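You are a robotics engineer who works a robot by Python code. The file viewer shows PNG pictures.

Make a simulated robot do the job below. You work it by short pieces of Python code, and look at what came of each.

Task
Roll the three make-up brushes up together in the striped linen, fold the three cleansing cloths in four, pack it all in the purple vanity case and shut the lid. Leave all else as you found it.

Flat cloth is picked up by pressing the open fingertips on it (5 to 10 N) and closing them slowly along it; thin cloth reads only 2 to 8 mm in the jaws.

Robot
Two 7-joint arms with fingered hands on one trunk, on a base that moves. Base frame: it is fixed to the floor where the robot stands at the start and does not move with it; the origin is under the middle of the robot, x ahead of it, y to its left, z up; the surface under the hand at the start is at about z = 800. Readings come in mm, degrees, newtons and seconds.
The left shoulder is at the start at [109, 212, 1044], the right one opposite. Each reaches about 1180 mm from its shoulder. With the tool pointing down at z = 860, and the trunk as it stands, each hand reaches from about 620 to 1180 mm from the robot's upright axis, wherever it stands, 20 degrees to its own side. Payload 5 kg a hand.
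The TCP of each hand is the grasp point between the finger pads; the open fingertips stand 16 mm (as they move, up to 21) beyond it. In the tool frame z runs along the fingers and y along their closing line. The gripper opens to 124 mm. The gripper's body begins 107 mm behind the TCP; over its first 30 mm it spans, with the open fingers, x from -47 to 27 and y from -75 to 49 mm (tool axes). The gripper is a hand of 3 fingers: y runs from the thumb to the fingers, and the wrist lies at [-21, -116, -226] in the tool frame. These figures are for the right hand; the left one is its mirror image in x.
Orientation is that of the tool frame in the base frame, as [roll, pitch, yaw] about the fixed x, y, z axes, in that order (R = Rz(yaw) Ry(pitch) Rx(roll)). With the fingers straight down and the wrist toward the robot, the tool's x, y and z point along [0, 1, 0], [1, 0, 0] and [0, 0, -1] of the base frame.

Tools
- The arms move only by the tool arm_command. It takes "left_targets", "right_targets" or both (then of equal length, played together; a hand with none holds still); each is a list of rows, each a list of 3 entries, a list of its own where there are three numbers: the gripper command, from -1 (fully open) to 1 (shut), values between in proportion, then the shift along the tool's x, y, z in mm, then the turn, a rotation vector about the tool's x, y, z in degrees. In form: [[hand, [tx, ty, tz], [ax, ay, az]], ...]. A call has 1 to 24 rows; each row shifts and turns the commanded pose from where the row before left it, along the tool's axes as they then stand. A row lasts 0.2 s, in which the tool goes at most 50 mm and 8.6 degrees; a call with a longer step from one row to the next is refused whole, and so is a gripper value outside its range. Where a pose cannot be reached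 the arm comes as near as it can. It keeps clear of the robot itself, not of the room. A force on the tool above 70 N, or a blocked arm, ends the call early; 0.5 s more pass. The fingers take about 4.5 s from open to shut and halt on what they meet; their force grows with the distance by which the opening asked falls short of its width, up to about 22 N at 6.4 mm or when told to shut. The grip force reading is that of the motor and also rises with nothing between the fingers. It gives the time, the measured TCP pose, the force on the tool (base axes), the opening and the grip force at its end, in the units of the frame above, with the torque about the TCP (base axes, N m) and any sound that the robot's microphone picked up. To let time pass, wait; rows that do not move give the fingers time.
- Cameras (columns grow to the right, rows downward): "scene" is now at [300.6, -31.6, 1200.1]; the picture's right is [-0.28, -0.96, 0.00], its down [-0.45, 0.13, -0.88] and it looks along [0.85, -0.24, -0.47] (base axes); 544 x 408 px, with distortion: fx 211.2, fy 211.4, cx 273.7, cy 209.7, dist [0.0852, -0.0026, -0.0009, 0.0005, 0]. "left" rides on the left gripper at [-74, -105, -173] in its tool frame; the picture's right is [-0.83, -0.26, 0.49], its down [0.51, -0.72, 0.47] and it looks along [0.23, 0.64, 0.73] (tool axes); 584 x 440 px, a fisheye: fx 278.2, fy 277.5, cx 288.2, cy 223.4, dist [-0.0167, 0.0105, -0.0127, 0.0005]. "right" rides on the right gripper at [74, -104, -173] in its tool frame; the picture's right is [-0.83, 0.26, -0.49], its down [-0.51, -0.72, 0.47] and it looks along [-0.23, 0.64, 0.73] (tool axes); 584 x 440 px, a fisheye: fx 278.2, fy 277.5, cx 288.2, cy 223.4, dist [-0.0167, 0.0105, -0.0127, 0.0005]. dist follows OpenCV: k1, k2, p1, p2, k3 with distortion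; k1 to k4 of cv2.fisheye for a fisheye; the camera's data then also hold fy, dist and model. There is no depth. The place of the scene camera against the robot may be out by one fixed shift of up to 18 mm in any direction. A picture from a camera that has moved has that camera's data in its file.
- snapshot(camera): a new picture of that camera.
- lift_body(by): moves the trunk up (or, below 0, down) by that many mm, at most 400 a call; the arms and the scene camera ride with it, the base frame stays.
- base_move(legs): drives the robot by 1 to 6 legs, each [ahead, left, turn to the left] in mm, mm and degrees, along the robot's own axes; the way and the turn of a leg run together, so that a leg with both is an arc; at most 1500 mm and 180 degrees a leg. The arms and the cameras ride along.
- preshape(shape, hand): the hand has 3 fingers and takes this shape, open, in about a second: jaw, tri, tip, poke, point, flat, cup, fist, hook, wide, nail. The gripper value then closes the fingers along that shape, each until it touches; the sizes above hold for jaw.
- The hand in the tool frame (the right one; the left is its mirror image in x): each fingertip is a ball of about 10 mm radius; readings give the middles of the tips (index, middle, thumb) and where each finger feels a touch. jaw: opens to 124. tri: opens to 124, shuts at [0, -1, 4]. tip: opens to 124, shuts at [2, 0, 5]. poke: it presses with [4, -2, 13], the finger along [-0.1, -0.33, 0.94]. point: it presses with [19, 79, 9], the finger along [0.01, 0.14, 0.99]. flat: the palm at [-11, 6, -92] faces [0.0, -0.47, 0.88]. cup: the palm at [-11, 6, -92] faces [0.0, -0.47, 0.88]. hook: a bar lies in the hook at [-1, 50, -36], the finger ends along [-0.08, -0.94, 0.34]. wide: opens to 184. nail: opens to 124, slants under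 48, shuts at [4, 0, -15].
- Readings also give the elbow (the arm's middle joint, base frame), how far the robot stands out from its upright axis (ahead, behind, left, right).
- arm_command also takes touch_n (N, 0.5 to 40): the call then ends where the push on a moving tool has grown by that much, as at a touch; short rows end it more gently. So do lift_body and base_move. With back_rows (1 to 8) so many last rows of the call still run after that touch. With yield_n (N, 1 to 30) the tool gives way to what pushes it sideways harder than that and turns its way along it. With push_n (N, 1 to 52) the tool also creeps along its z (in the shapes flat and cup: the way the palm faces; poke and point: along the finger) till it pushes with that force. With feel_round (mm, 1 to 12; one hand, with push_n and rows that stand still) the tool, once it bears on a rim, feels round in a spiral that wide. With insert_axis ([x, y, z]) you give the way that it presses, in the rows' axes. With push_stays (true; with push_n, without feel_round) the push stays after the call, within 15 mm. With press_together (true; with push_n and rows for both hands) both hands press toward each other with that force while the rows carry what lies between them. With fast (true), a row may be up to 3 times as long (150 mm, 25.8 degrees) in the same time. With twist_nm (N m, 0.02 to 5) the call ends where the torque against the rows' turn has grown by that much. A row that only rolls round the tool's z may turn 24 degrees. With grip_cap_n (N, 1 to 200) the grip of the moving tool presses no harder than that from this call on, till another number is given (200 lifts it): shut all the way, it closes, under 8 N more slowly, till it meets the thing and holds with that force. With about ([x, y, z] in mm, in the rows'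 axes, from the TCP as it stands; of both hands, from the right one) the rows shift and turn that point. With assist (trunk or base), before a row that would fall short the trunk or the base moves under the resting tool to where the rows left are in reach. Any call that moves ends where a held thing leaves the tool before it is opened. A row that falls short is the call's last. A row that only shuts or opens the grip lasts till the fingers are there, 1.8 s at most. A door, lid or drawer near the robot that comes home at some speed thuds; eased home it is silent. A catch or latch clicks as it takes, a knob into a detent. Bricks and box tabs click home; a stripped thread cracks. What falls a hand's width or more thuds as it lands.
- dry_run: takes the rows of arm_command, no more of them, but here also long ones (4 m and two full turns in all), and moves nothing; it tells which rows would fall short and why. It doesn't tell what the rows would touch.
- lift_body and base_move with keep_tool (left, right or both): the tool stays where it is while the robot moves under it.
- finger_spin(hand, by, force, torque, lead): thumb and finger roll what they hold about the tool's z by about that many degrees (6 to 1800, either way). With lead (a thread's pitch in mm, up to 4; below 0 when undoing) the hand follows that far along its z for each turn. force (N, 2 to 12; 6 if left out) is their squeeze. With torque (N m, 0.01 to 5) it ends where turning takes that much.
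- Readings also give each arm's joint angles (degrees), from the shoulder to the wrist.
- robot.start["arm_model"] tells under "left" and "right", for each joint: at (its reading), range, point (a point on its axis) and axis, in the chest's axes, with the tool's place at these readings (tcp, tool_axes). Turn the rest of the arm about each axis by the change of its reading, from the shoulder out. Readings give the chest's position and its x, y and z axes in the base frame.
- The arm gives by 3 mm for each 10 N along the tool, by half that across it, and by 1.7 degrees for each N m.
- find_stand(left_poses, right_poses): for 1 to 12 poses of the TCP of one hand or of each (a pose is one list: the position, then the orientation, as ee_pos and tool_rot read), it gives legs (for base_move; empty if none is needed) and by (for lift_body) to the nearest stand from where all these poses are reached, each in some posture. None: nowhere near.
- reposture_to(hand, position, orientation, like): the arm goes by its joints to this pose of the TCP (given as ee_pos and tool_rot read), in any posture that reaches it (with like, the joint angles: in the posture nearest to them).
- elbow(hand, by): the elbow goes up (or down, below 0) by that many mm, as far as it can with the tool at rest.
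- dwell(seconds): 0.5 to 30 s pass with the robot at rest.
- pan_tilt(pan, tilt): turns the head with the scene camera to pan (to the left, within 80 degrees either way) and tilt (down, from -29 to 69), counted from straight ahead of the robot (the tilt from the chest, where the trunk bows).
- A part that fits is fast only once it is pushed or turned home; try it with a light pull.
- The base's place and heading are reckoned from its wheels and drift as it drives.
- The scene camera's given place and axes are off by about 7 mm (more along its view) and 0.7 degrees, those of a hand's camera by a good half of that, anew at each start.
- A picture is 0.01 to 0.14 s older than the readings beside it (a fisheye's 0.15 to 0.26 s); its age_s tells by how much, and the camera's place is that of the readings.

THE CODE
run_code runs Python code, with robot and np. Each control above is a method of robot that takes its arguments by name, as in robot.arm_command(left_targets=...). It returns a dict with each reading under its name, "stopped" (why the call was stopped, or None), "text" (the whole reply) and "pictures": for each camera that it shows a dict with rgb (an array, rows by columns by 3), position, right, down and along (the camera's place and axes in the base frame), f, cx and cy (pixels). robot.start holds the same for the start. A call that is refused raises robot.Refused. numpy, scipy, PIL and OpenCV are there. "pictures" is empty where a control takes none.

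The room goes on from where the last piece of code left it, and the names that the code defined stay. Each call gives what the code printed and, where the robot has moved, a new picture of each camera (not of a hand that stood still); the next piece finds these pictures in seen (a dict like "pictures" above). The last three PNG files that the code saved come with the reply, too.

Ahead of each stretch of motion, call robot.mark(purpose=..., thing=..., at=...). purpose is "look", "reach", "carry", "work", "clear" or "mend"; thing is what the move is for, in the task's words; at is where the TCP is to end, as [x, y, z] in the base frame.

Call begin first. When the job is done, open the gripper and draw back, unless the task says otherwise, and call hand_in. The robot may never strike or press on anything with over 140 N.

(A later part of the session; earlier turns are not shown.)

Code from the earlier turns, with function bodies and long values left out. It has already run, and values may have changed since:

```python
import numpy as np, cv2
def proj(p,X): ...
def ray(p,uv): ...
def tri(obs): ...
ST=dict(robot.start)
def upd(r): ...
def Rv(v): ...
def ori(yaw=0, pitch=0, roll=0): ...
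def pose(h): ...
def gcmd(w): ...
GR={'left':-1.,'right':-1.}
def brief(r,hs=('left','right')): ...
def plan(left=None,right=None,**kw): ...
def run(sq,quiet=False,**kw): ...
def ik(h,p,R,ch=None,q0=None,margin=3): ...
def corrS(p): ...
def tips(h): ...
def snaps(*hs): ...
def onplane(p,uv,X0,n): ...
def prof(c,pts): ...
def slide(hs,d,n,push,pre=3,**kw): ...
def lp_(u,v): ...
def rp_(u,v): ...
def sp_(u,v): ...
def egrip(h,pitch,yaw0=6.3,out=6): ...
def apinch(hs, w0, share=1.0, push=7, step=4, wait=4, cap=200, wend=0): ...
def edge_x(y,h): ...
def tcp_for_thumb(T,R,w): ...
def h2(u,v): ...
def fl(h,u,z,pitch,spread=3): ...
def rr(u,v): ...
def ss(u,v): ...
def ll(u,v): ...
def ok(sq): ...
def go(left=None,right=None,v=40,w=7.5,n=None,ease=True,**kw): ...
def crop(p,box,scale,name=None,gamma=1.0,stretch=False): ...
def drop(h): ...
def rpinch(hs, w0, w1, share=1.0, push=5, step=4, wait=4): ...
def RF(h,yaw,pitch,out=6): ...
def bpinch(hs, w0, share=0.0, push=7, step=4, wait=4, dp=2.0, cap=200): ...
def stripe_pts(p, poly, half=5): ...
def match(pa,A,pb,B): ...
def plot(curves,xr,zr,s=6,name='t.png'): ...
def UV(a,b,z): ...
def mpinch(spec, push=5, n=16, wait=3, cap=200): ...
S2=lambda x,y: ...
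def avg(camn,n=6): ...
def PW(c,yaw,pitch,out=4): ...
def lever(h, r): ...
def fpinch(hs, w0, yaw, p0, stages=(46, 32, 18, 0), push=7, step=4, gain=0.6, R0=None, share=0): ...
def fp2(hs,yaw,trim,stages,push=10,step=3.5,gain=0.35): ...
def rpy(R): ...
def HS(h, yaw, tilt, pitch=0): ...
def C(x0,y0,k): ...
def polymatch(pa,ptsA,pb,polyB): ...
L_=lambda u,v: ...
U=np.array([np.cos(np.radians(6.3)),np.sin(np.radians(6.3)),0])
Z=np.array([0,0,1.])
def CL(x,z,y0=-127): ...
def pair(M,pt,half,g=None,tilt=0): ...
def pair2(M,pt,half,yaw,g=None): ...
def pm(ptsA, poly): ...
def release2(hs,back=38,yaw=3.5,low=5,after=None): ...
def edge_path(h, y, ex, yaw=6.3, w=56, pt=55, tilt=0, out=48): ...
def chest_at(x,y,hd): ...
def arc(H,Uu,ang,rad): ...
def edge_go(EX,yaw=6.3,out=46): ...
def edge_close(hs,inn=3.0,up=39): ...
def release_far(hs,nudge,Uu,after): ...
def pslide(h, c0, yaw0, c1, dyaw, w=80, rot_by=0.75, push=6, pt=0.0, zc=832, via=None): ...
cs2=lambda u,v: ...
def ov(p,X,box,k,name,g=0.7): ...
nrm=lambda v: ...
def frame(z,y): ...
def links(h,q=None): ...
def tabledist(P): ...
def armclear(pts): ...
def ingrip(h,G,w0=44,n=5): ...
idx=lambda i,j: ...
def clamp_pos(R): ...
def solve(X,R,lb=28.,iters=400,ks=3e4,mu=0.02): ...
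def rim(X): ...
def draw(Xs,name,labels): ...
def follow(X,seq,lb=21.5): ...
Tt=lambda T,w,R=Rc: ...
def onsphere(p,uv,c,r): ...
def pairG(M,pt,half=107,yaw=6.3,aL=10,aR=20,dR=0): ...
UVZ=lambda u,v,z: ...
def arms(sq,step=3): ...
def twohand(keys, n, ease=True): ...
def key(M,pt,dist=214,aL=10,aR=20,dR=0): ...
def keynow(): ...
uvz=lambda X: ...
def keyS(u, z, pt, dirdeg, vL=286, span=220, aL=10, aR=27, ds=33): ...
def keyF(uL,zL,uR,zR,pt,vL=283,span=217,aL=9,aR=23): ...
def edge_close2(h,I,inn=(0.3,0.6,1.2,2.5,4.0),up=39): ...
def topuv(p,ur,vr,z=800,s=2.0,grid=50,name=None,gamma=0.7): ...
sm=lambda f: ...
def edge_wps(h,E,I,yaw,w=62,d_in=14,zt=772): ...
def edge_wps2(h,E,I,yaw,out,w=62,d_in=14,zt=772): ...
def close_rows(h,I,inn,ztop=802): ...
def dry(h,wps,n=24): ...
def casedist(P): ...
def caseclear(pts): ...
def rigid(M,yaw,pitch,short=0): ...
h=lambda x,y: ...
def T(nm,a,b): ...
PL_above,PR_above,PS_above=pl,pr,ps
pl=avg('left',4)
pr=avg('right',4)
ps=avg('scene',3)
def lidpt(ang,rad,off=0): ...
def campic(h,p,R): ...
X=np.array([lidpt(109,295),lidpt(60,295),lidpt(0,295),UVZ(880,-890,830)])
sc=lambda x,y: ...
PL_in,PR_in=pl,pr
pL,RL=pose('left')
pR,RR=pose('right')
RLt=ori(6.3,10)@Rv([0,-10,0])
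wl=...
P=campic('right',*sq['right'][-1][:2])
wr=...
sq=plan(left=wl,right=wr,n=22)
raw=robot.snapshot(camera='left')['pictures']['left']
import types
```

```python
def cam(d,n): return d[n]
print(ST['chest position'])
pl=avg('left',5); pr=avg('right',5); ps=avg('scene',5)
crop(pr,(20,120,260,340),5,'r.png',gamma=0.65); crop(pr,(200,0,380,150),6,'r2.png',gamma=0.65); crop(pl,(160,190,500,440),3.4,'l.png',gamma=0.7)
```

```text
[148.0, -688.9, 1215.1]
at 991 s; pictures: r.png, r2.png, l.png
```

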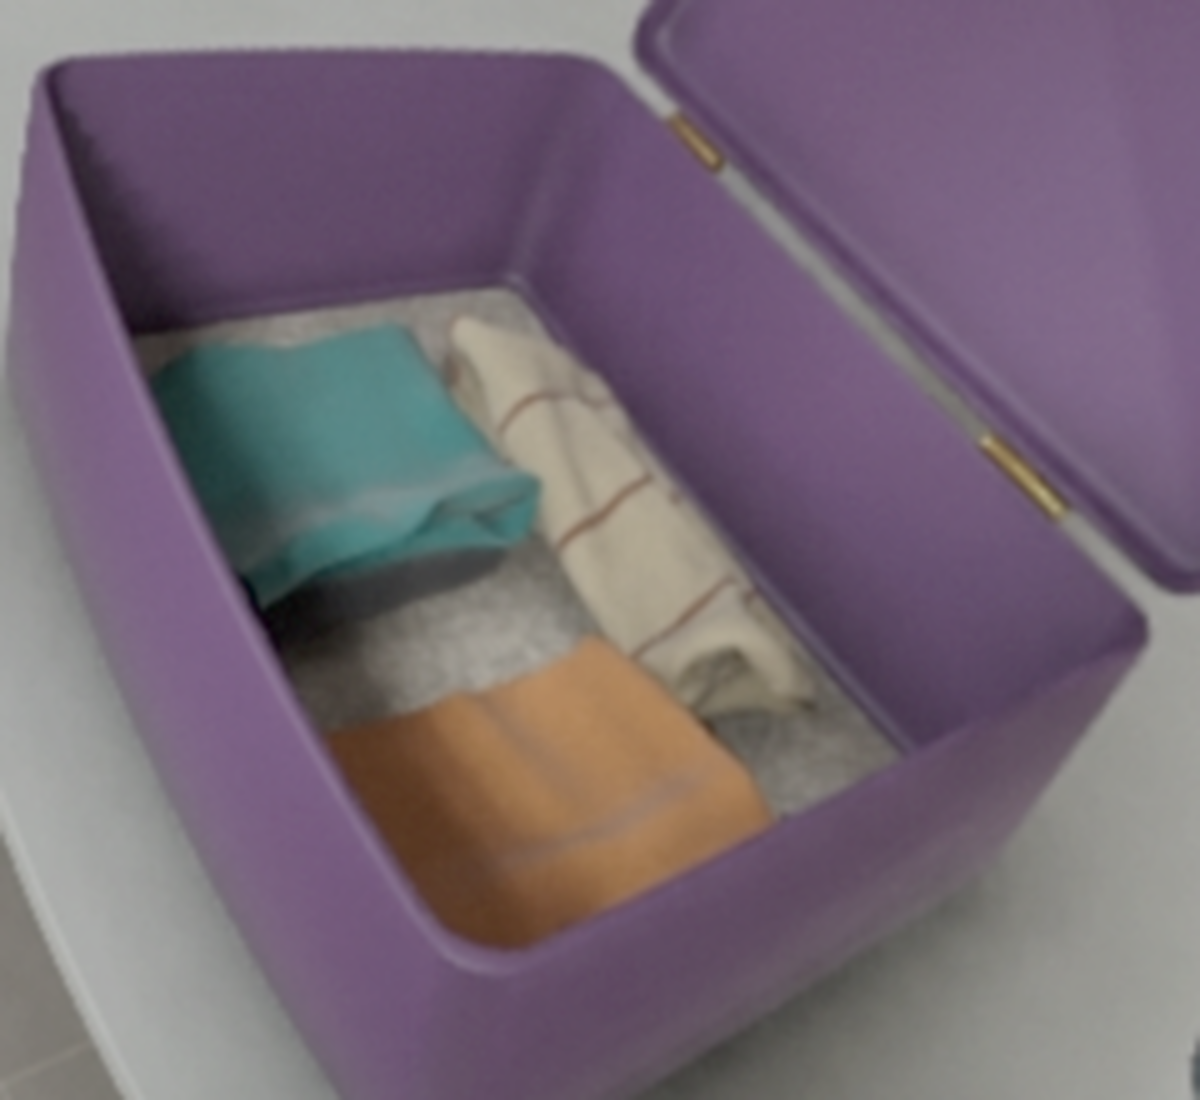

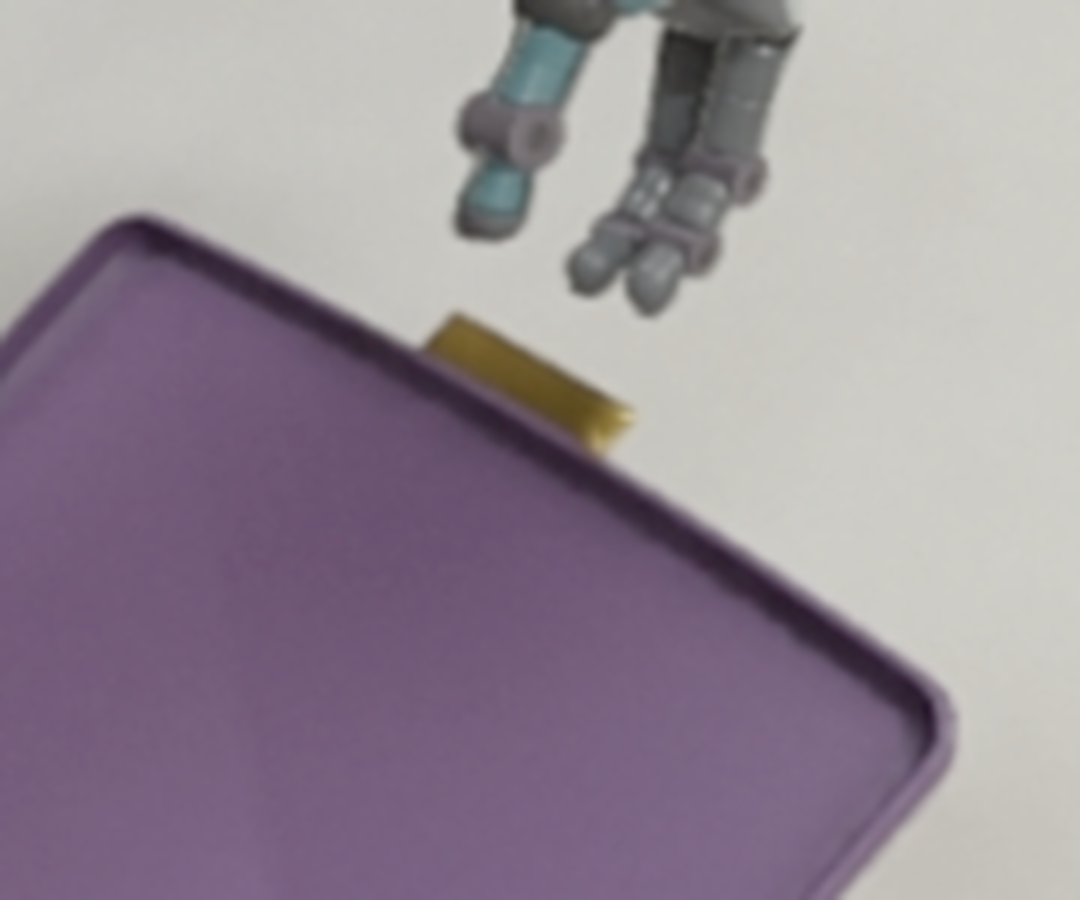

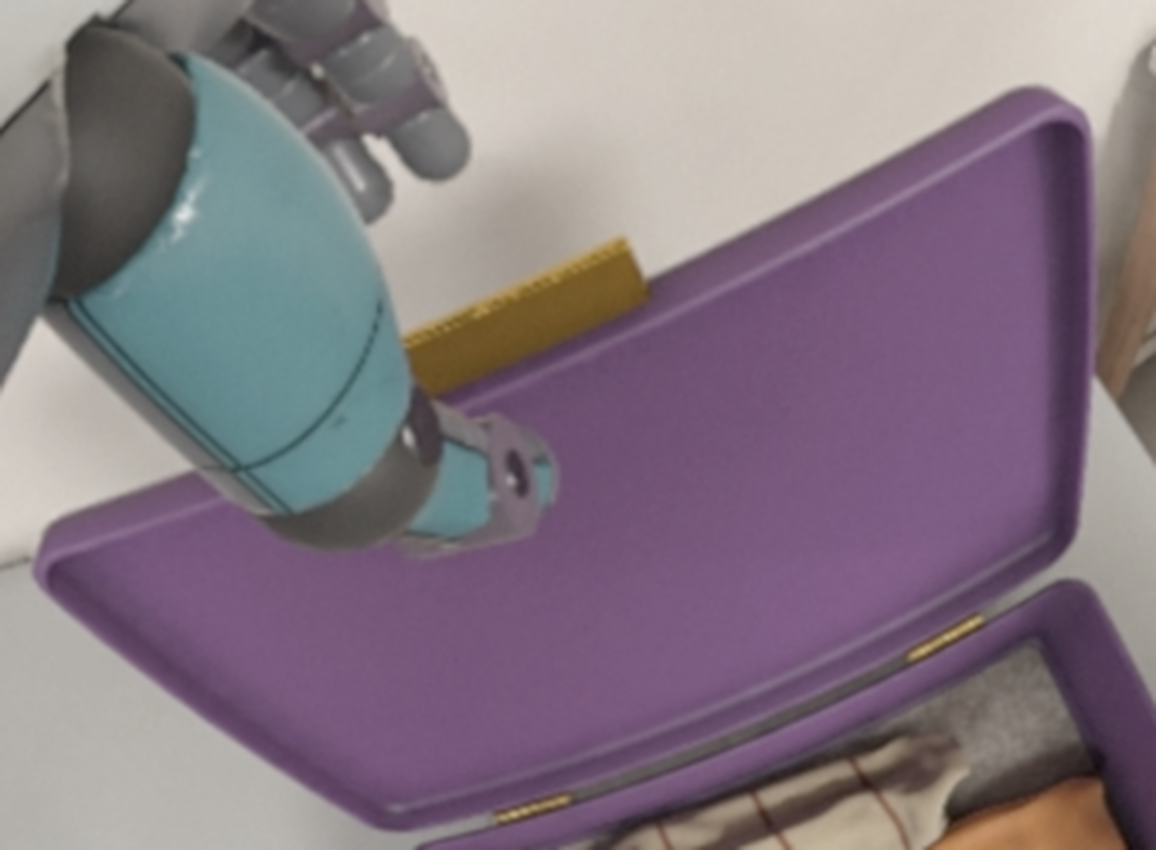

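```python
from scipy.spatial.transform import Rotation as Rot
def rel(P,p,R): 
    return R.T@(P['position']-p), R.T@np.stack([P['right'],P['down'],P['along']],1)
for nm,P,p,e,raw in [('left',PL_in,[958.5,-700.6,834.1],[163.0,0.1,90.2],pl),('right',PR_in,[983.1,-871.8,827.7],[162.7,1.4,105.3],pr)]:
    a=rel(P,np.array(p),Rot.from_euler('xyz',e,degrees=True).as_matrix()); b=rel(raw,*pose(nm))
    print(nm,a[0],b[0],np.degrees(Rot.from_matrix(b[1].T@a[1]).as_rotvec()))
RSr=np.stack([ps['right'],ps['down'],ps['along']],1); RSc=np.stack([PS_above['right'],PS_above['down'],PS_above['along']],1)
dRS=RSr.T@RSc; dPS=RSr.T@(PS_above['position']-ps['position']); print(np.degrees(Rot.from_matrix(dRS).as_rotvec()),dPS)
c1=C(20,120,5); c2=C(200,0,6); c3=C(160,190,3.4)
for nm,a,b in [('hingeL l',c1(673,117),c3(495,820)),('hingeL r',c1(722,166),c3(572,799)),('hingeR l',c1(985,440),c3(910,658)),('hingeR r',c1(1063,515),c3(984,620)),
               ('tab R tip in',c2(622,418),c3(627,246)),('tab R tip out',c2(634,413),c3(624,238)),('lip TR',c2(940,715),c3(1068,112)),('lip TL',c2(130,218),c3(42,568))]:
    X_,e=tri([(pr,a),(pl,b)]); print(nm,uvz(X_),e)
print(proj(pr,tips('left')), c2(490,207),c2(592,268),c2(652,283))
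print(proj(pl,tips('left')), c3(435,145),c3(360,188))
```

```text
left [ -73.49 -106.28 -172.14] [ -74.9  -104.53 -172.66] [ 0.18  0.12 -0.05]
right [  75.13 -102.18 -174.1 ] [  73.61 -103.92 -172.57] [0.11 0.02 0.07]
[-0.83  0.08  0.23] [-3.26 15.89 14.53]
hingeL l [ 946. -761.  919.] [1.7, 1.7]
hingeL r [ 945. -804.  921.] [1.9, 1.9]
hingeR l [ 946. -982.  921.] [4.2, 4.2]
hingeR r [  945. -1024.   922.] [3.7, 3.7]
tab R tip in [1040. -929. 1208.] [5.2, 5.2]
tab R tip out [1041. -930. 1211.] [4.3, 4.3]
lip TR [ 1024. -1072.  1187.] [5.3, 5.3]
lip TL [1025. -706. 1184.] [1.4, 1.4]
[[309.77  44.73]
 [300.03  41.94]
 [284.32  31.42]] (281.1666666666667, 34.0) (298.1666666666667, 44.166666666666664) (308.1666666666667, 46.666666666666664)
[[282.14 236.55]
 [260.   249.26]
 [301.1  331.95]] (287.44117647058823, 232.14705882352942) (265.38235294117646, 244.79411764705884)
at 991 s; pictures: none, as the robot has not moved
```

```python
CAL={}
for nm,P,p,e,raw in [('left',PL_in,[958.5,-700.6,834.1],[163.0,0.1,90.2],pl),('right',PR_in,[983.1,-871.8,827.7],[162.7,1.4,105.3],pr)]:
    a=rel(P,np.array(p),Rot.from_euler('xyz',e,degrees=True).as_matrix()); b=rel(raw,*pose(nm))
    CAL[nm]=(b[1].T@(a[0]-b[0]), b[1].T@a[1])
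CAL['scene']=(dPS,dRS)
def cam(d,n):
    P=dict(d[n]); Rr=np.stack([P['right'],P['down'],P['along']],1); dp,dR=CAL[n]
    P['position']=P['position']+Rr@dp; R2=Rr@dR
    P['right'],P['down'],P['along']=R2[:,0],R2[:,1],R2[:,2]
    return P
pl=avg('left',5); pr=avg('right',5); ps=avg('scene',5)
for nm,a,b in [('hingeL l',c1(673,117),c3(495,820)),('hingeL r',c1(722,166),c3(572,799)),('hingeR l',c1(985,440),c3(910,658)),('hingeR r',c1(1063,515),c3(984,620)),
               ('tab R tip in',c2(622,418),c3(627,246)),('tab R tip out',c2(634,413),c3(624,238)),('lip TR',c2(940,715),c3(1068,112)),('lip TL',c2(130,218),c3(42,568))]:
    X_,e=tri([(pr,a),(pl,b)]); print(nm,uvz(X_),e)
cla=C(40,0,4.5); cra=C(300,0,4.5)
print('tabR',[uvz(tri(o)[0]) for o in ([(PR_above,cra(495,143)),(pl,c3(626,242))],[(PR_above,cra(495,143)),(pr,c2(630,415))],[(PR_above,cra(495,143)),(pr,c2(630,415)),(pl,c3(626,242))])])
print('tabL',uvz(tri([(PL_above,cla(592,98)),(pr,c2(457,314))])[0]))
print('hingeR l (left cam only)',tri([(PL_above,h(845,342)),(pl,c3(910,658))]), uvz(tri([(PL_above,h(845,342)),(pl,c3(910,658))])[0]))
print('tips tri',uvz(tri([(pr,c2(652,283)),(pl,c3(435,145))])[0]),uvz(tri([(pr,c2(592,268)),(pl,c3(360,188))])[0]),[uvz(t) for t in tips('left')])
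crop(ps,(255,70,335,150),12,'s.png',gamma=0.8)
print(proj(ps,tips('left')))
```

```text
hingeL l [ 944. -763.  924.] [2.6, 2.6]
hingeL r [ 943. -805.  926.] [2.7, 2.7]
hingeR l [ 944. -982.  926.] [4.5, 4.5]
hingeR r [  944. -1023.   927.] [4.0, 4.0]
tab R tip in [1036. -929. 1210.] [4.8, 4.8]
tab R tip out [1037. -930. 1214.] [3.9, 3.9]
lip TR [ 1022. -1070.  1189.] [4.7, 4.7]
lip TL [1021. -710. 1187.] [2.1, 2.1]
tabR [array([1039., -929., 1213.]), array([1035., -925., 1212.]), array([1037., -928., 1212.])]
tabL [1029. -853. 1213.]
hingeR l (left cam only) (array([1050.19, -874.83,  922.33]), [1.1, 1.1]) [ 948. -985.  922.]
tips tri [1055. -896. 1257.] [1058. -872. 1252.] [array([1056., -894., 1258.]), array([1058., -870., 1254.]), array([ 972., -884., 1244.])]
[[292.52 111.28]
 [285.6  112.8 ]
 [295.39 119.79]]
at 991 s; pictures: s.png
```

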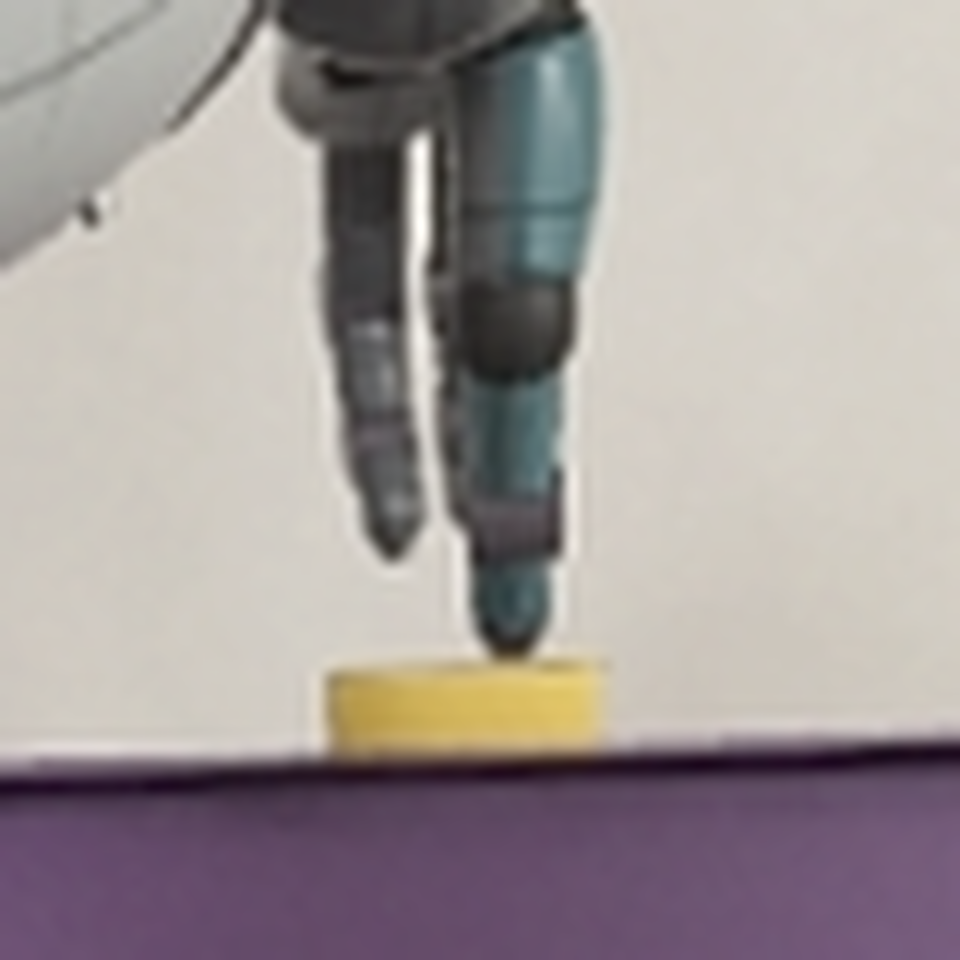

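```python
Hh=UVZ(943,-887,925)
def lidpose(ang,rad=292.5,p0=2,p1=82):
    pit=p1+(p0-p1)*(ang-1.4)/(108.1-1.4)
    R=ori(6.3,pit)@Rv([0,-10,0])
    return lidpt(ang,rad)-4.5*R[:,2],R
p,R=lidpose(108.1); print(uvz(p))
sq=plan(left=[(p+Z*22-U*2,R,gcmd(50)),(p,R,gcmd(34))],n=7)
assert ok(sq)
robot.mark(purpose='reach',thing='the lid of the purple vanity case (gold tab)',at=[float(x) for x in p])
r=run(sq,touch_n=4)
if not r['stopped']:
    r=robot.arm_command(left_targets=[[1,[0,0,0],[0,0,0]],[1,[0,0,0],[0,0,0]]],grip_cap_n=8); upd(r); GR['left']=1.0; brief(r)
    print(r['text'][:900])
print([uvz(t) for t in tips('left')])
pl=avg('left',4); pr=avg('right',4)
crop(pr,(230,20,350,120),9,'r2.png',gamma=0.65); crop(pl,(200,170,400,350),5,'l.png',gamma=0.7)
```

```text
[1034. -886. 1207.]
t 994.7 stopped: None
  left [1124.5, -766.2, 1207.9] [178.4, 9.9, 96.4] F [-0.1, -0.2, 0.5] w 34.1 gf 0.1 elb [606.9, -545.0, 1306.9]
t 996.7 stopped: None
  left [1124.7, -766.1, 1208.4] [178.4, 9.8, 96.4] F [-1.0, -0.1, 1.7] w 11.3 gf 7.8 elb [605.8, -548.1, 1307.9]
  right [860.7, -1086.6, 1055.8] [156.3, -0.2, 122.9] F [0.0, -0.2, -0.1] w 58.9 gf 0.1 elb [293.1, -1366.0, 1199.9]
t: 996.7
left_ee_pos: [1124.7, -766.1, 1208.4]
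left_tool_rot: [178.4, 9.8, 96.4]
left_wrist_force: [-1.0, -0.1, 1.7]
left_mean force: [-0.38, -0.32, 0.65]
left_ft_torque: [0.08, -0.03, -0.02]
left_gripper_width: 11.3
left_grip_force: 7.8
left_shape: jaw
left_fingertips: [[-8.2, 11.6, 5.1], [16.5, 12.4, 3.9], [-0.1, -18.8, 3.3]]
left_touch: [[-8.8, 4.8, 3.3], [17.3, 9.4, 11.4], [0.6, -12.5, 9.1]]
left_joint angles: [131.5, -10.4, -74.7, 23.9, 67.1, -69.2, 39.3]
left_elbow: [605.8, -548.1, 1307.9]
right_ee_pos: [860.7, -1086.6, 1055.8]
right_tool_rot: [156.3, -0.2, 122.9]
right_wrist_force: [0.0, -0.2, -0.1]
right_mean force: [0.14, -0.23, -0.11]
right_ft_torque: [0.03, -0.01, 0.02]
right_gripper_width: 58.9
right_grip_force: 0.1
right_shape: jaw
right_fingertips: [[9.5, 40.9, 4.0], [-16.0, 40.5, 5.5], [0.2, -40.8, 4.2]]
right_joint angles: [103.6, 87.7, -71.9, 106.8, 102.9, -32.3, -14.7]

[array([1046., -894., 1205.]), array([1046., -869., 1202.]), array([1015., -886., 1205.])]
at 997 s; pictures: scene, left, r2.png, l.png
```

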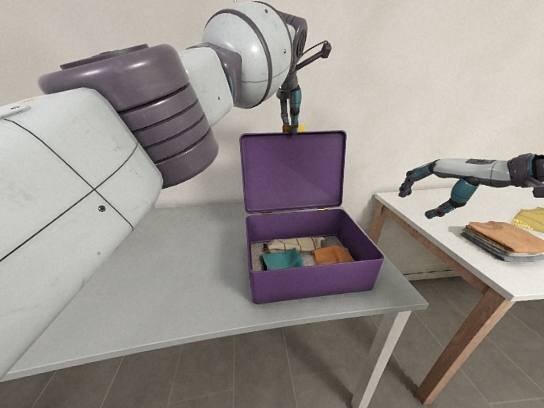

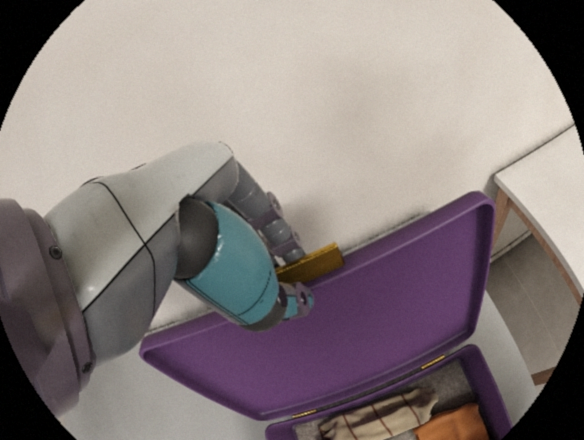

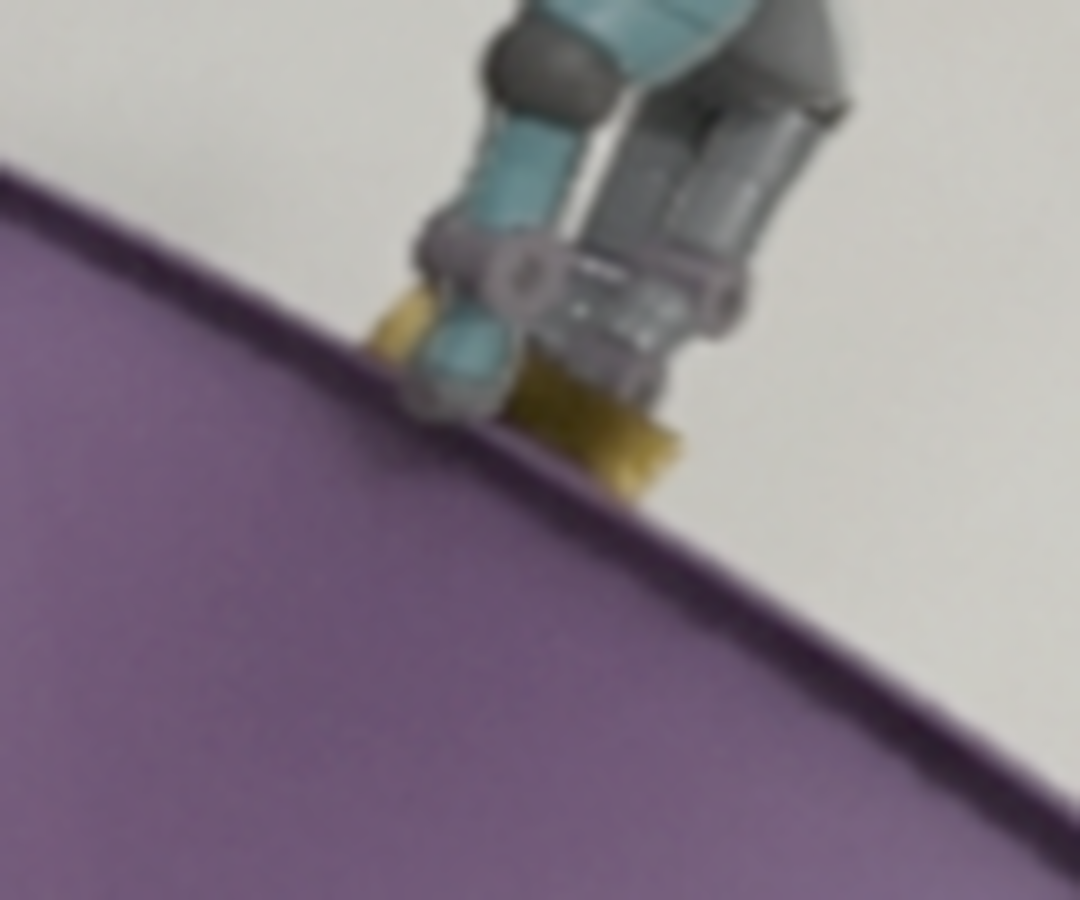

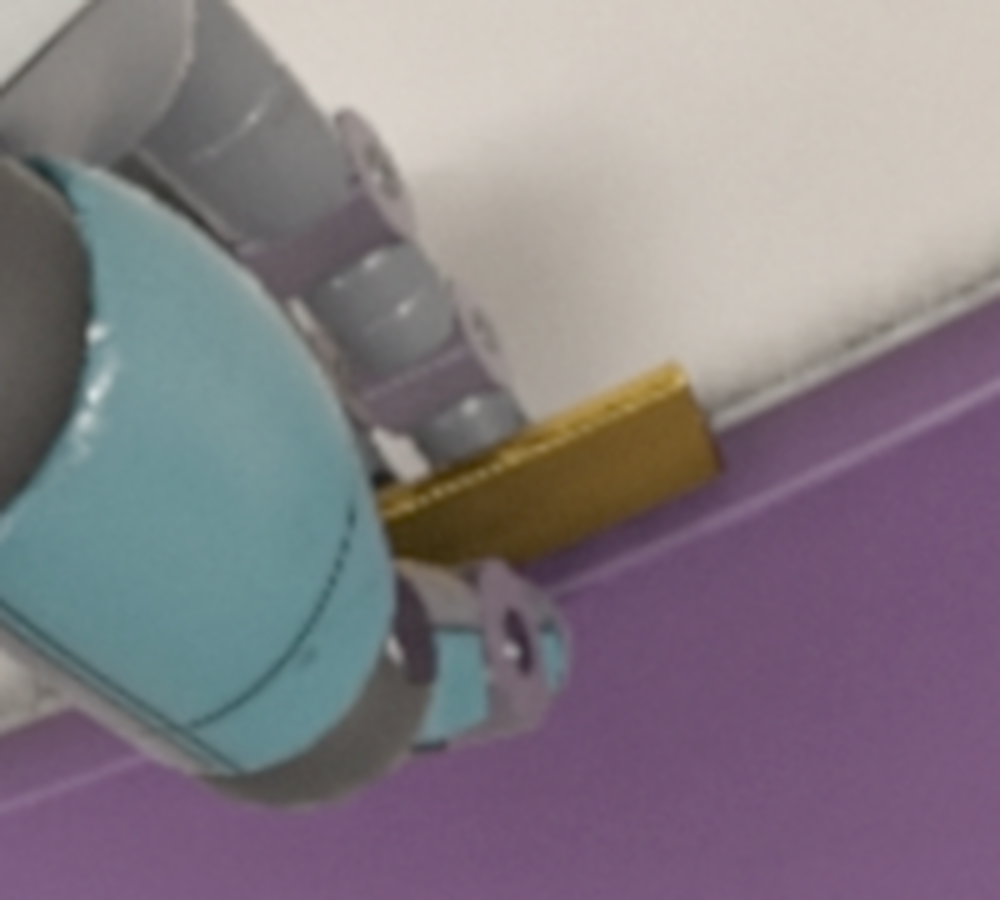

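```python
def lidpose(ang,p1=88,dr=0):
    f=(ang-1.4)/(108.1-1.4)
    pit=p1+(2-p1)*f
    rad=292+6*np.sin(np.radians(min(ang,90)))
    if ang>100: rad=298-5*(ang-100)/8.1
    R=ori(6.3,pit)@Rv([0,-10,0])
    return lidpt(ang,rad+dr)-4.5*R[:,2],R
full={'left':[(*lidpose(a),1.0) for a in np.linspace(105,1.4,24)]}
print(ok(full))
q=None
for s in full['left'][2::3]:
    q,e,ea,pts=ik('left',s[0],s[1],q0=q); print(uvz(s[0]),np.round(q).astype(int),round(e,1),uvz(pts[3]),[a[0] for a in armclear(pts)],caseclear(pts))
robot.mark(purpose='work',thing='the lid of the purple vanity case',at=[float(x) for x in lidpose(1.4)[0]])
sq={'left':[(*lidpose(a),1.0) for a in np.linspace(107,97,8)]}
r=run(sq,touch_n=8,grip_cap_n=7)
print(r['left_fingertips'],r.get('left_touch'))
pl=avg('left',3); pr=avg('right',3)
crop(pl,(200,170,400,350),5,'l.png',gamma=0.7)
```

```text
True
[ 973. -886. 1226.] [129   5 -77  62  56 -72  61] 0.0 [ 562. -485. 1291.] [495, 535, 583] [441, 426, 427, 457]
[ 902. -886. 1224.] [128  12 -79  85  42 -76  76] 0.0 [ 560. -423. 1277.] [481, 516, 557] [465, 423, 417, 431]
[ 834. -886. 1206.] [126  16 -82 102  28 -82  87] 0.0 [ 557. -392. 1257.] [462, 485, 510] [471, 405, 385, 384]
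[ 772. -886. 1173.] [123  17 -88 114  12 -90  95] 0.0 [ 557. -384. 1231.] [436, 442, 443] [458, 373, 340, 326]
[ 719. -886. 1125.] [120  16 -96 122  -6 -98 101] 0.0 [ 560. -394. 1199.] [389, 379, 367] [429, 328, 289, 272]
[ 680. -886. 1067.] [ 116   13 -108  123  -24 -106  105] 0.0 [ 562. -417. 1161.] [328, 302, 288] [388, 276, 240, 227]
[ 655. -886. 1002.] [ 110   10 -117  117  -43 -112  106] 0.0 [ 556. -440. 1103.] [253, 226, 211] [339, 223, 197, 203]
[ 647. -886.  932.] [ 100    9 -121  107  -61 -112  106] 0.0 [ 532. -446. 1024.] [171, 156, 143] [309, 201, 185, 197]
t 999.5 stopped: None
  left [1070.3, -773.9, 1224.1] [168.6, 9.9, 94.3] F [0.1, -0.8, 0.6] w 7.4 gf 7.2 elb [607.0, -422.2, 1315.0]
[[-8.0, 8.9, 5.0], [16.3, 9.2, 4.6], [-1.8, -14.2, 2.9]] [[-7.2, 2.5, 3.1], [14.9, 0.8, 1.4], [4.1, -10.8, 9.8]]
at 1000 s; pictures: scene, left, l.png
```

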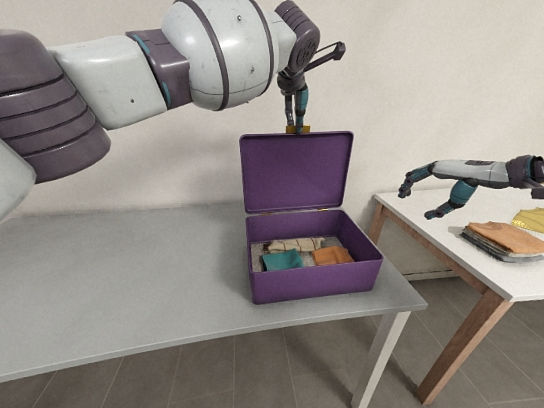

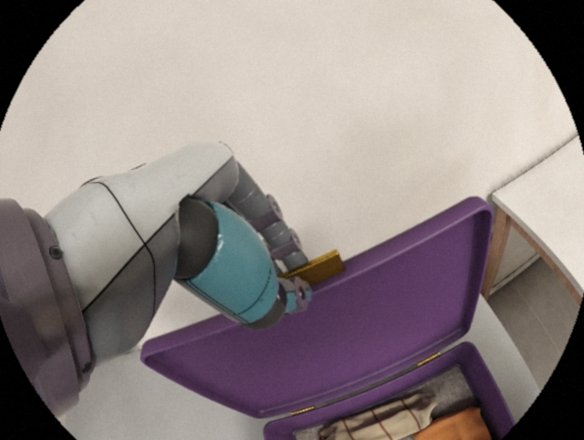

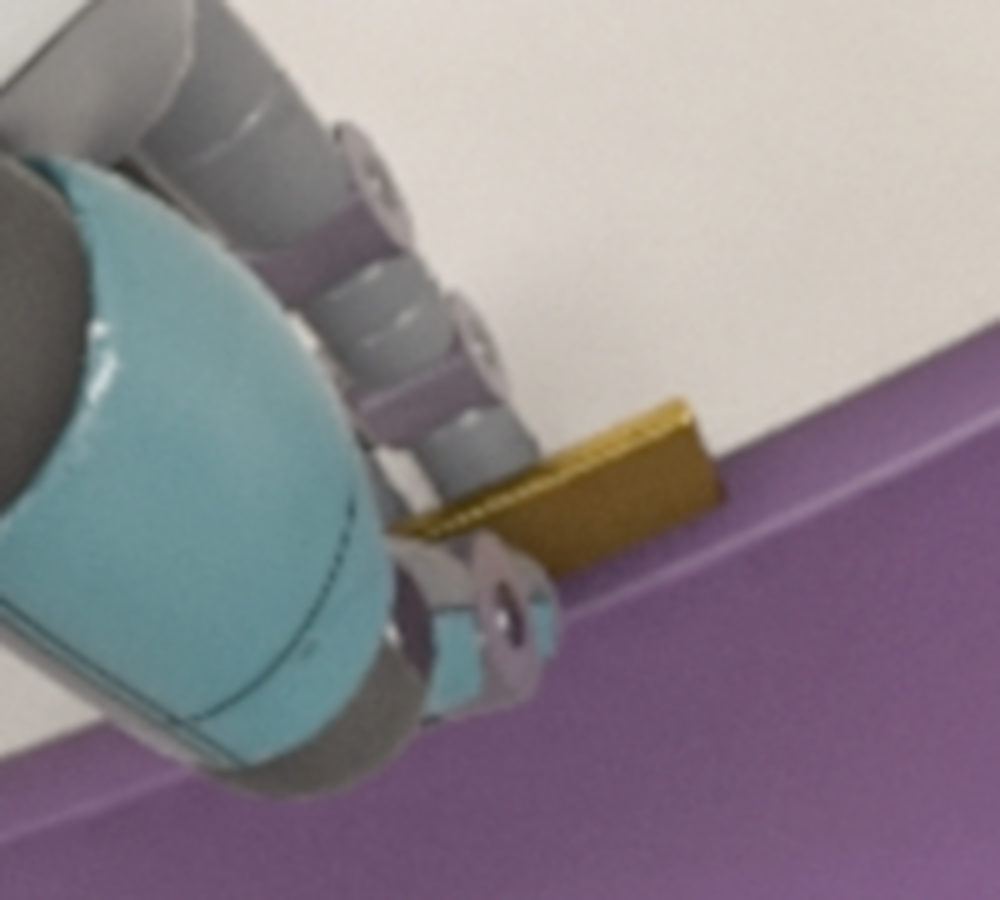

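```python
n=20
s=np.linspace(0,1,n+1)[1:]; e=s-np.sin(2*np.pi*s)/(2*np.pi)*0.6
sq={'left':[(*lidpose(97+(20-97)*x),1.0) for x in e]}
assert ok(sq)
r=run(sq)
print(r['left_fingertips'],r.get('left_touch'),r['left_joint angles'],r.get('heard'))
pl=avg('left',3); pr=avg('right',3); ps=avg('scene',3)
crop(pl,(200,170,400,350),5,'l.png',gamma=0.7); crop(pr,(0,60,300,380),3.5,'r.png',gamma=0.7)
```

```text
t 1003.9 stopped: None
  left [753.6, -808.4, 1028.0] [106.9, 2.8, 86.6] F [-2.1, -2.7, -1.6] w 7.4 gf 7.3 elb [599.0, -360.0, 1108.9]
[[-7.8, 7.8, 3.4], [16.3, 9.2, 4.6], [-1.8, -14.2, 2.9]] [[-7.7, 0.5, 3.6], [16.5, -0.5, 4.0], [-1.6, -6.8, 2.6]] [109.7, 12.1, -112.0, 120.5, -37.8, -108.7, 102.7] None
at 1004 s; pictures: scene, left, l.png, r.png
```

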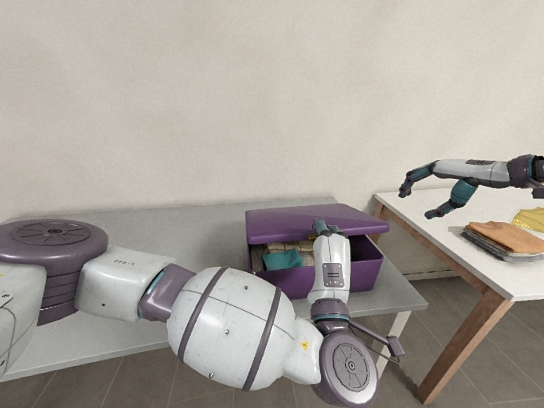

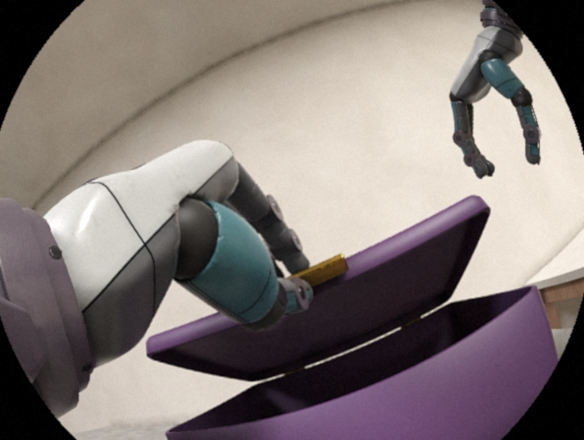

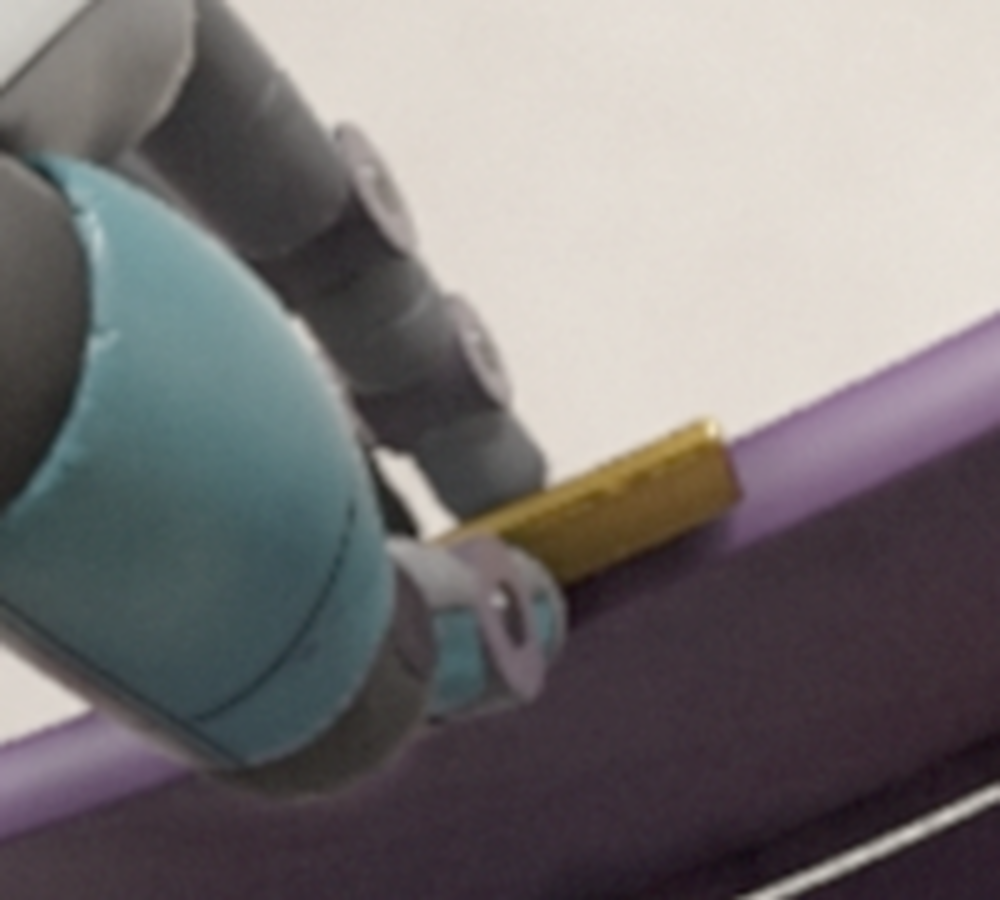

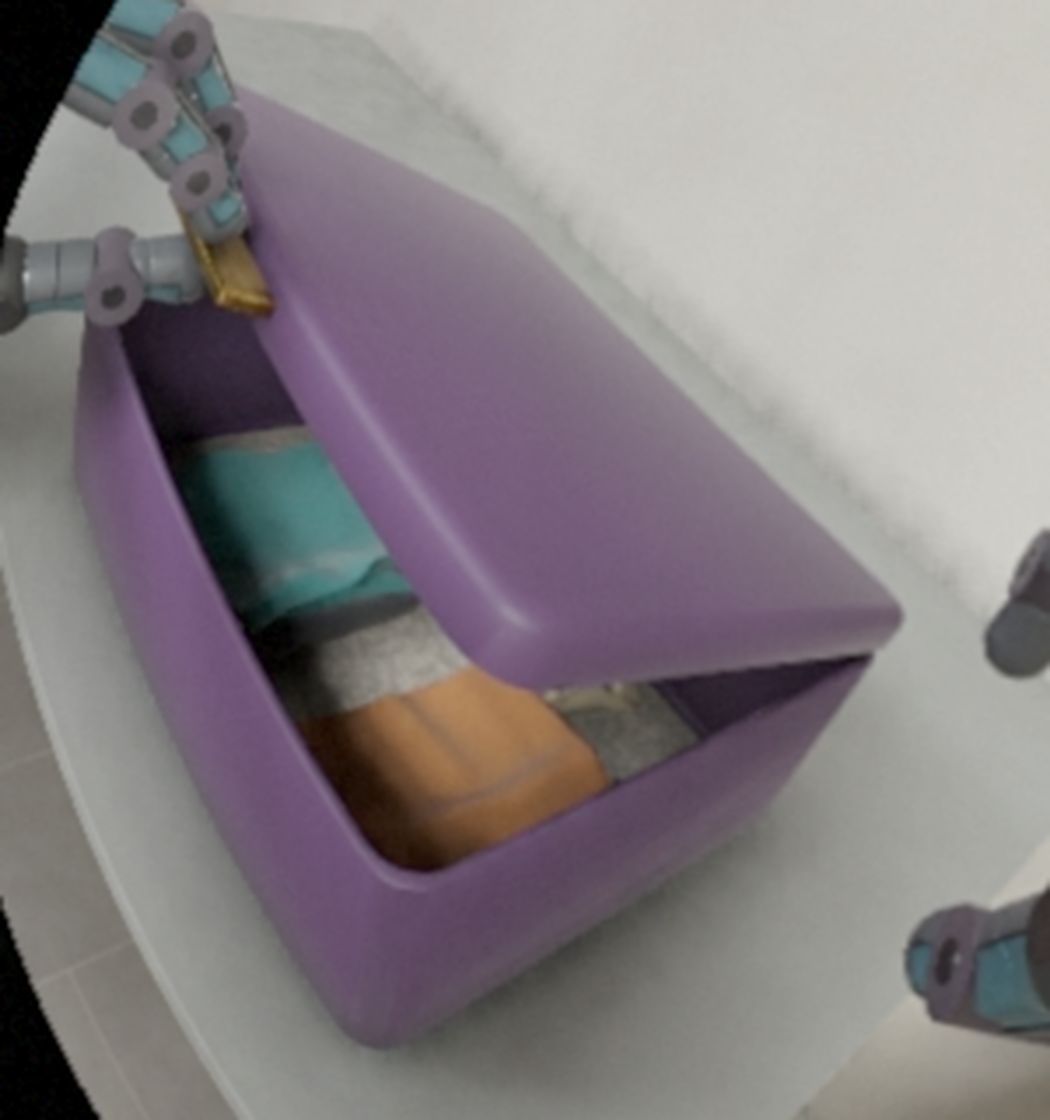

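```python
sq={'left':[(*lidpose(a,dr=d),1.0) for a,d in zip([18,15,12,9,7,6],[0.3,0.7,1.1,1.5,1.8,2])]}
assert ok(sq)
r=run(sq)
if not r['stopped']:
    sq={'left':[(*lidpose(a,dr=2),1.0) for a in np.linspace(5.4,-0.6,11)]}
    r=run(sq,touch_n=4)
print(r['left_fingertips'],r.get('left_touch'),r['left_joint angles'],r.get('heard'),uvz(pose('left')[0]))
pl=avg('left',3); pr=avg('right',3); ps=avg('scene',3)
crop(pl,(130,130,584,400),2.6,'l.png',gamma=0.7); crop(pr,(0,60,300,380),3.5,'r.png',gamma=0.7)
```

```text
t 1005.5 stopped: None
  left [737.8, -810.2, 956.5] [95.7, 1.2, 86.4] F [-4.4, -2.7, -1.7] w 4.5 gf 6.6 elb [545.0, -350.0, 976.8]
t 1006.8 stopped: stopped in row 4 (left hand): the force on the tool changed by as much as was asked; the commanded pose now lies on the row's line, as far along as the tool got
  left [737.6, -809.9, 950.2] [94.1, 0.9, 86.2] F [-3.2, -2.7, 1.3] w 4.2 gf 6.6 elb [530.0, -344.8, 954.9]
[[-8.2, 9.7, 5.0], [14.9, 9.7, 4.6], [0.7, -13.1, 3.0]] [[-8.9, 2.5, 4.9], [14.8, 2.0, 5.9], [-1.1, -4.2, 3.5]] [88.7, 14.9, -107.0, 109.6, -69.2, -99.0, 98.2] None [ 644. -886.  950.]
at 1007 s; pictures: scene, left, l.png, r.png
```

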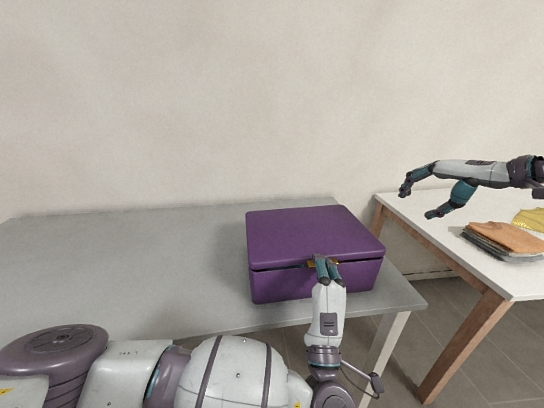

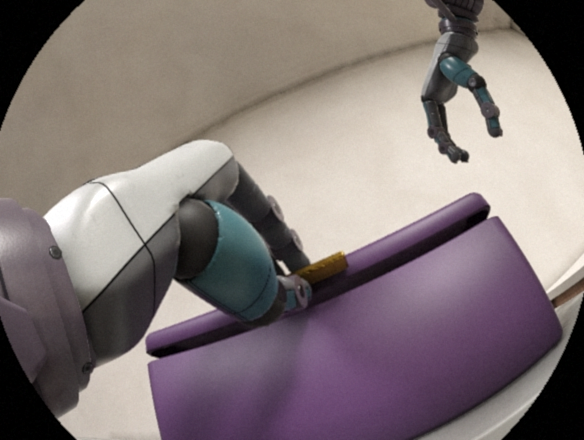

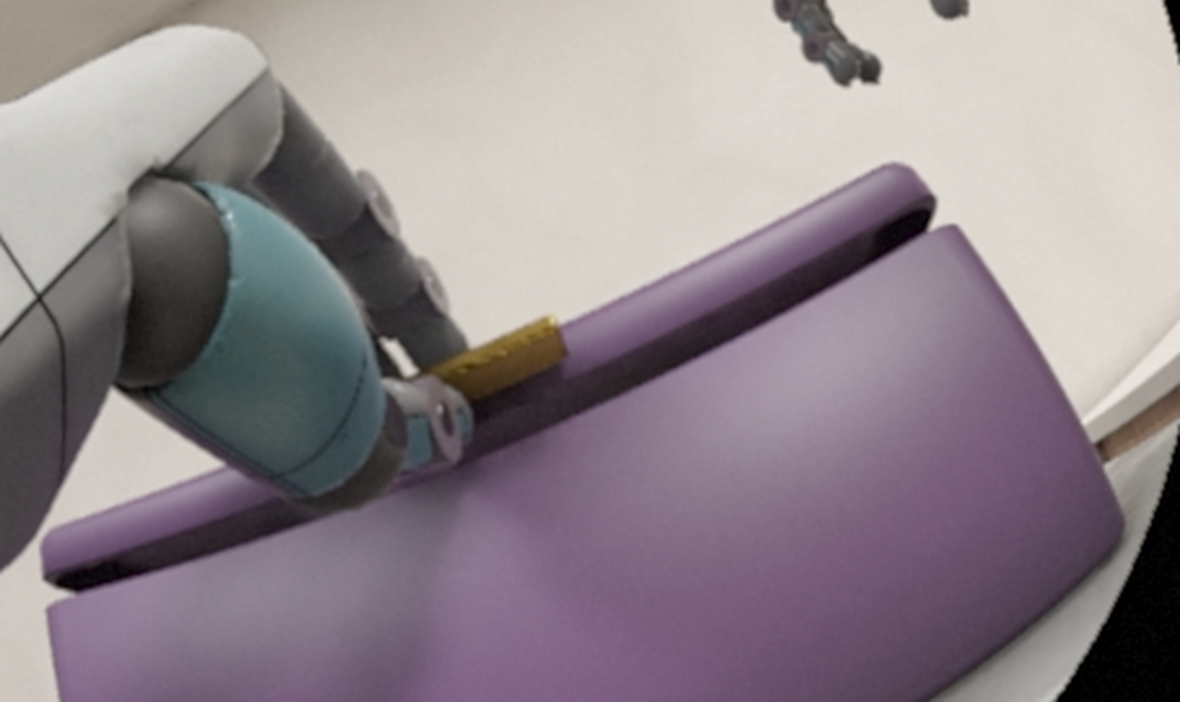

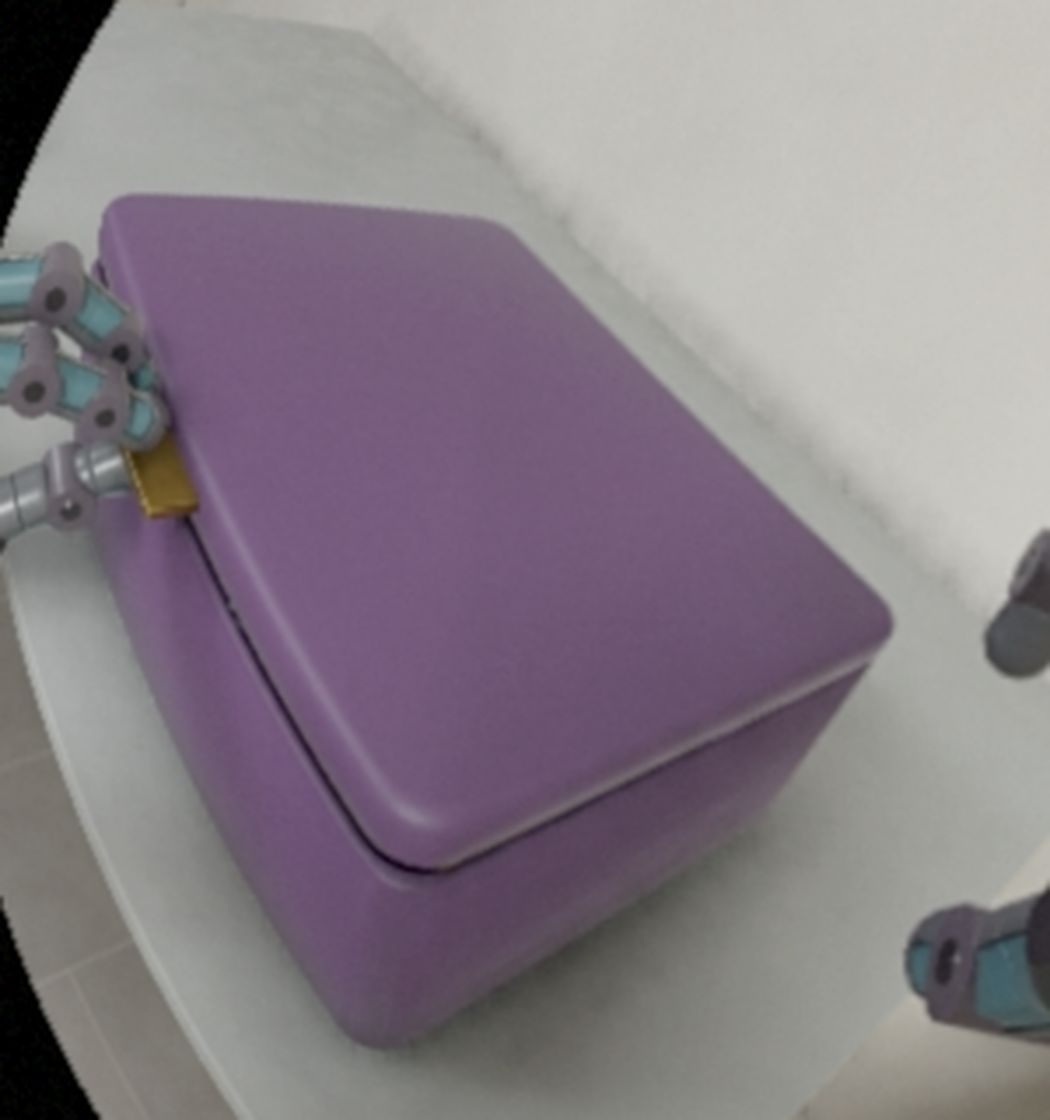

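```python
p,R=pose('left')
sq={'left':[(p,R,1.0)]+[(p-Z*d,R,1.0) for d in np.linspace(2,24,12)]}
assert ok(sq)
r=run(sq,touch_n=18,grip_cap_n=200)
print(r['left_fingertips'],r.get('left_touch'),r.get('heard'),uvz(pose('left')[0]), r['left_ft_torque'])
print([l for l in r['text'].split('\n') if not l.startswith(('left_','right_'))])
pl=avg('left',3); pr=avg('right',3); ps=avg('scene',3)
crop(pl,(130,130,584,400),2.6,'l.png',gamma=0.7); crop(pr,(0,60,300,380),3.5,'r.png',gamma=0.7)
```

```text
t 1010.0 stopped: stopped in row 13 (left hand): the force on the tool changed by as much as was asked; the commanded pose now lies on the row's line, as far along as the tool got
  left [737.4, -810.6, 937.5] [93.3, 0.8, 86.3] F [-3.1, -3.0, 4.1] w 3.8 gf 22.2 elb [510.0, -341.9, 927.2]
[[-6.7, 9.8, 5.4], [14.7, 11.6, 3.7], [0.2, -10.1, 1.8]] [[-6.3, 3.5, 5.7], [16.3, 3.6, 5.1], [-0.2, -2.9, 1.8]] click [ 644. -887.  938.] [0.05, -0.14, 0.18]
['t: 1010.0', "left joints allow a turn about the tool's z of: [260.0, -140.0]", 'trunk travel left (down, up): [-400.0, 163.0]', 'robot x, y, heading: [85.7, -695.8, 6.1]', 'stands out: [800.0, 270.0, 380.0, 760.0]', 'chest position: [147.3, -689.2, 1214.9]', 'chest axes: [[0.864, 0.092, -0.495], [-0.1059, 0.9944, 0.0001], [0.4922, 0.0523, 0.8689]]', 'head pan, tilt: [-7.9, 30.0]', 'heard: click', 'stops so far: 1', "stopped in row 13 (left hand): the force on the tool changed by as much as was asked; the commanded pose now lies on the row's line, as far along as the tool got"]
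at 1010 s; pictures: scene, left, l.png, r.png
```

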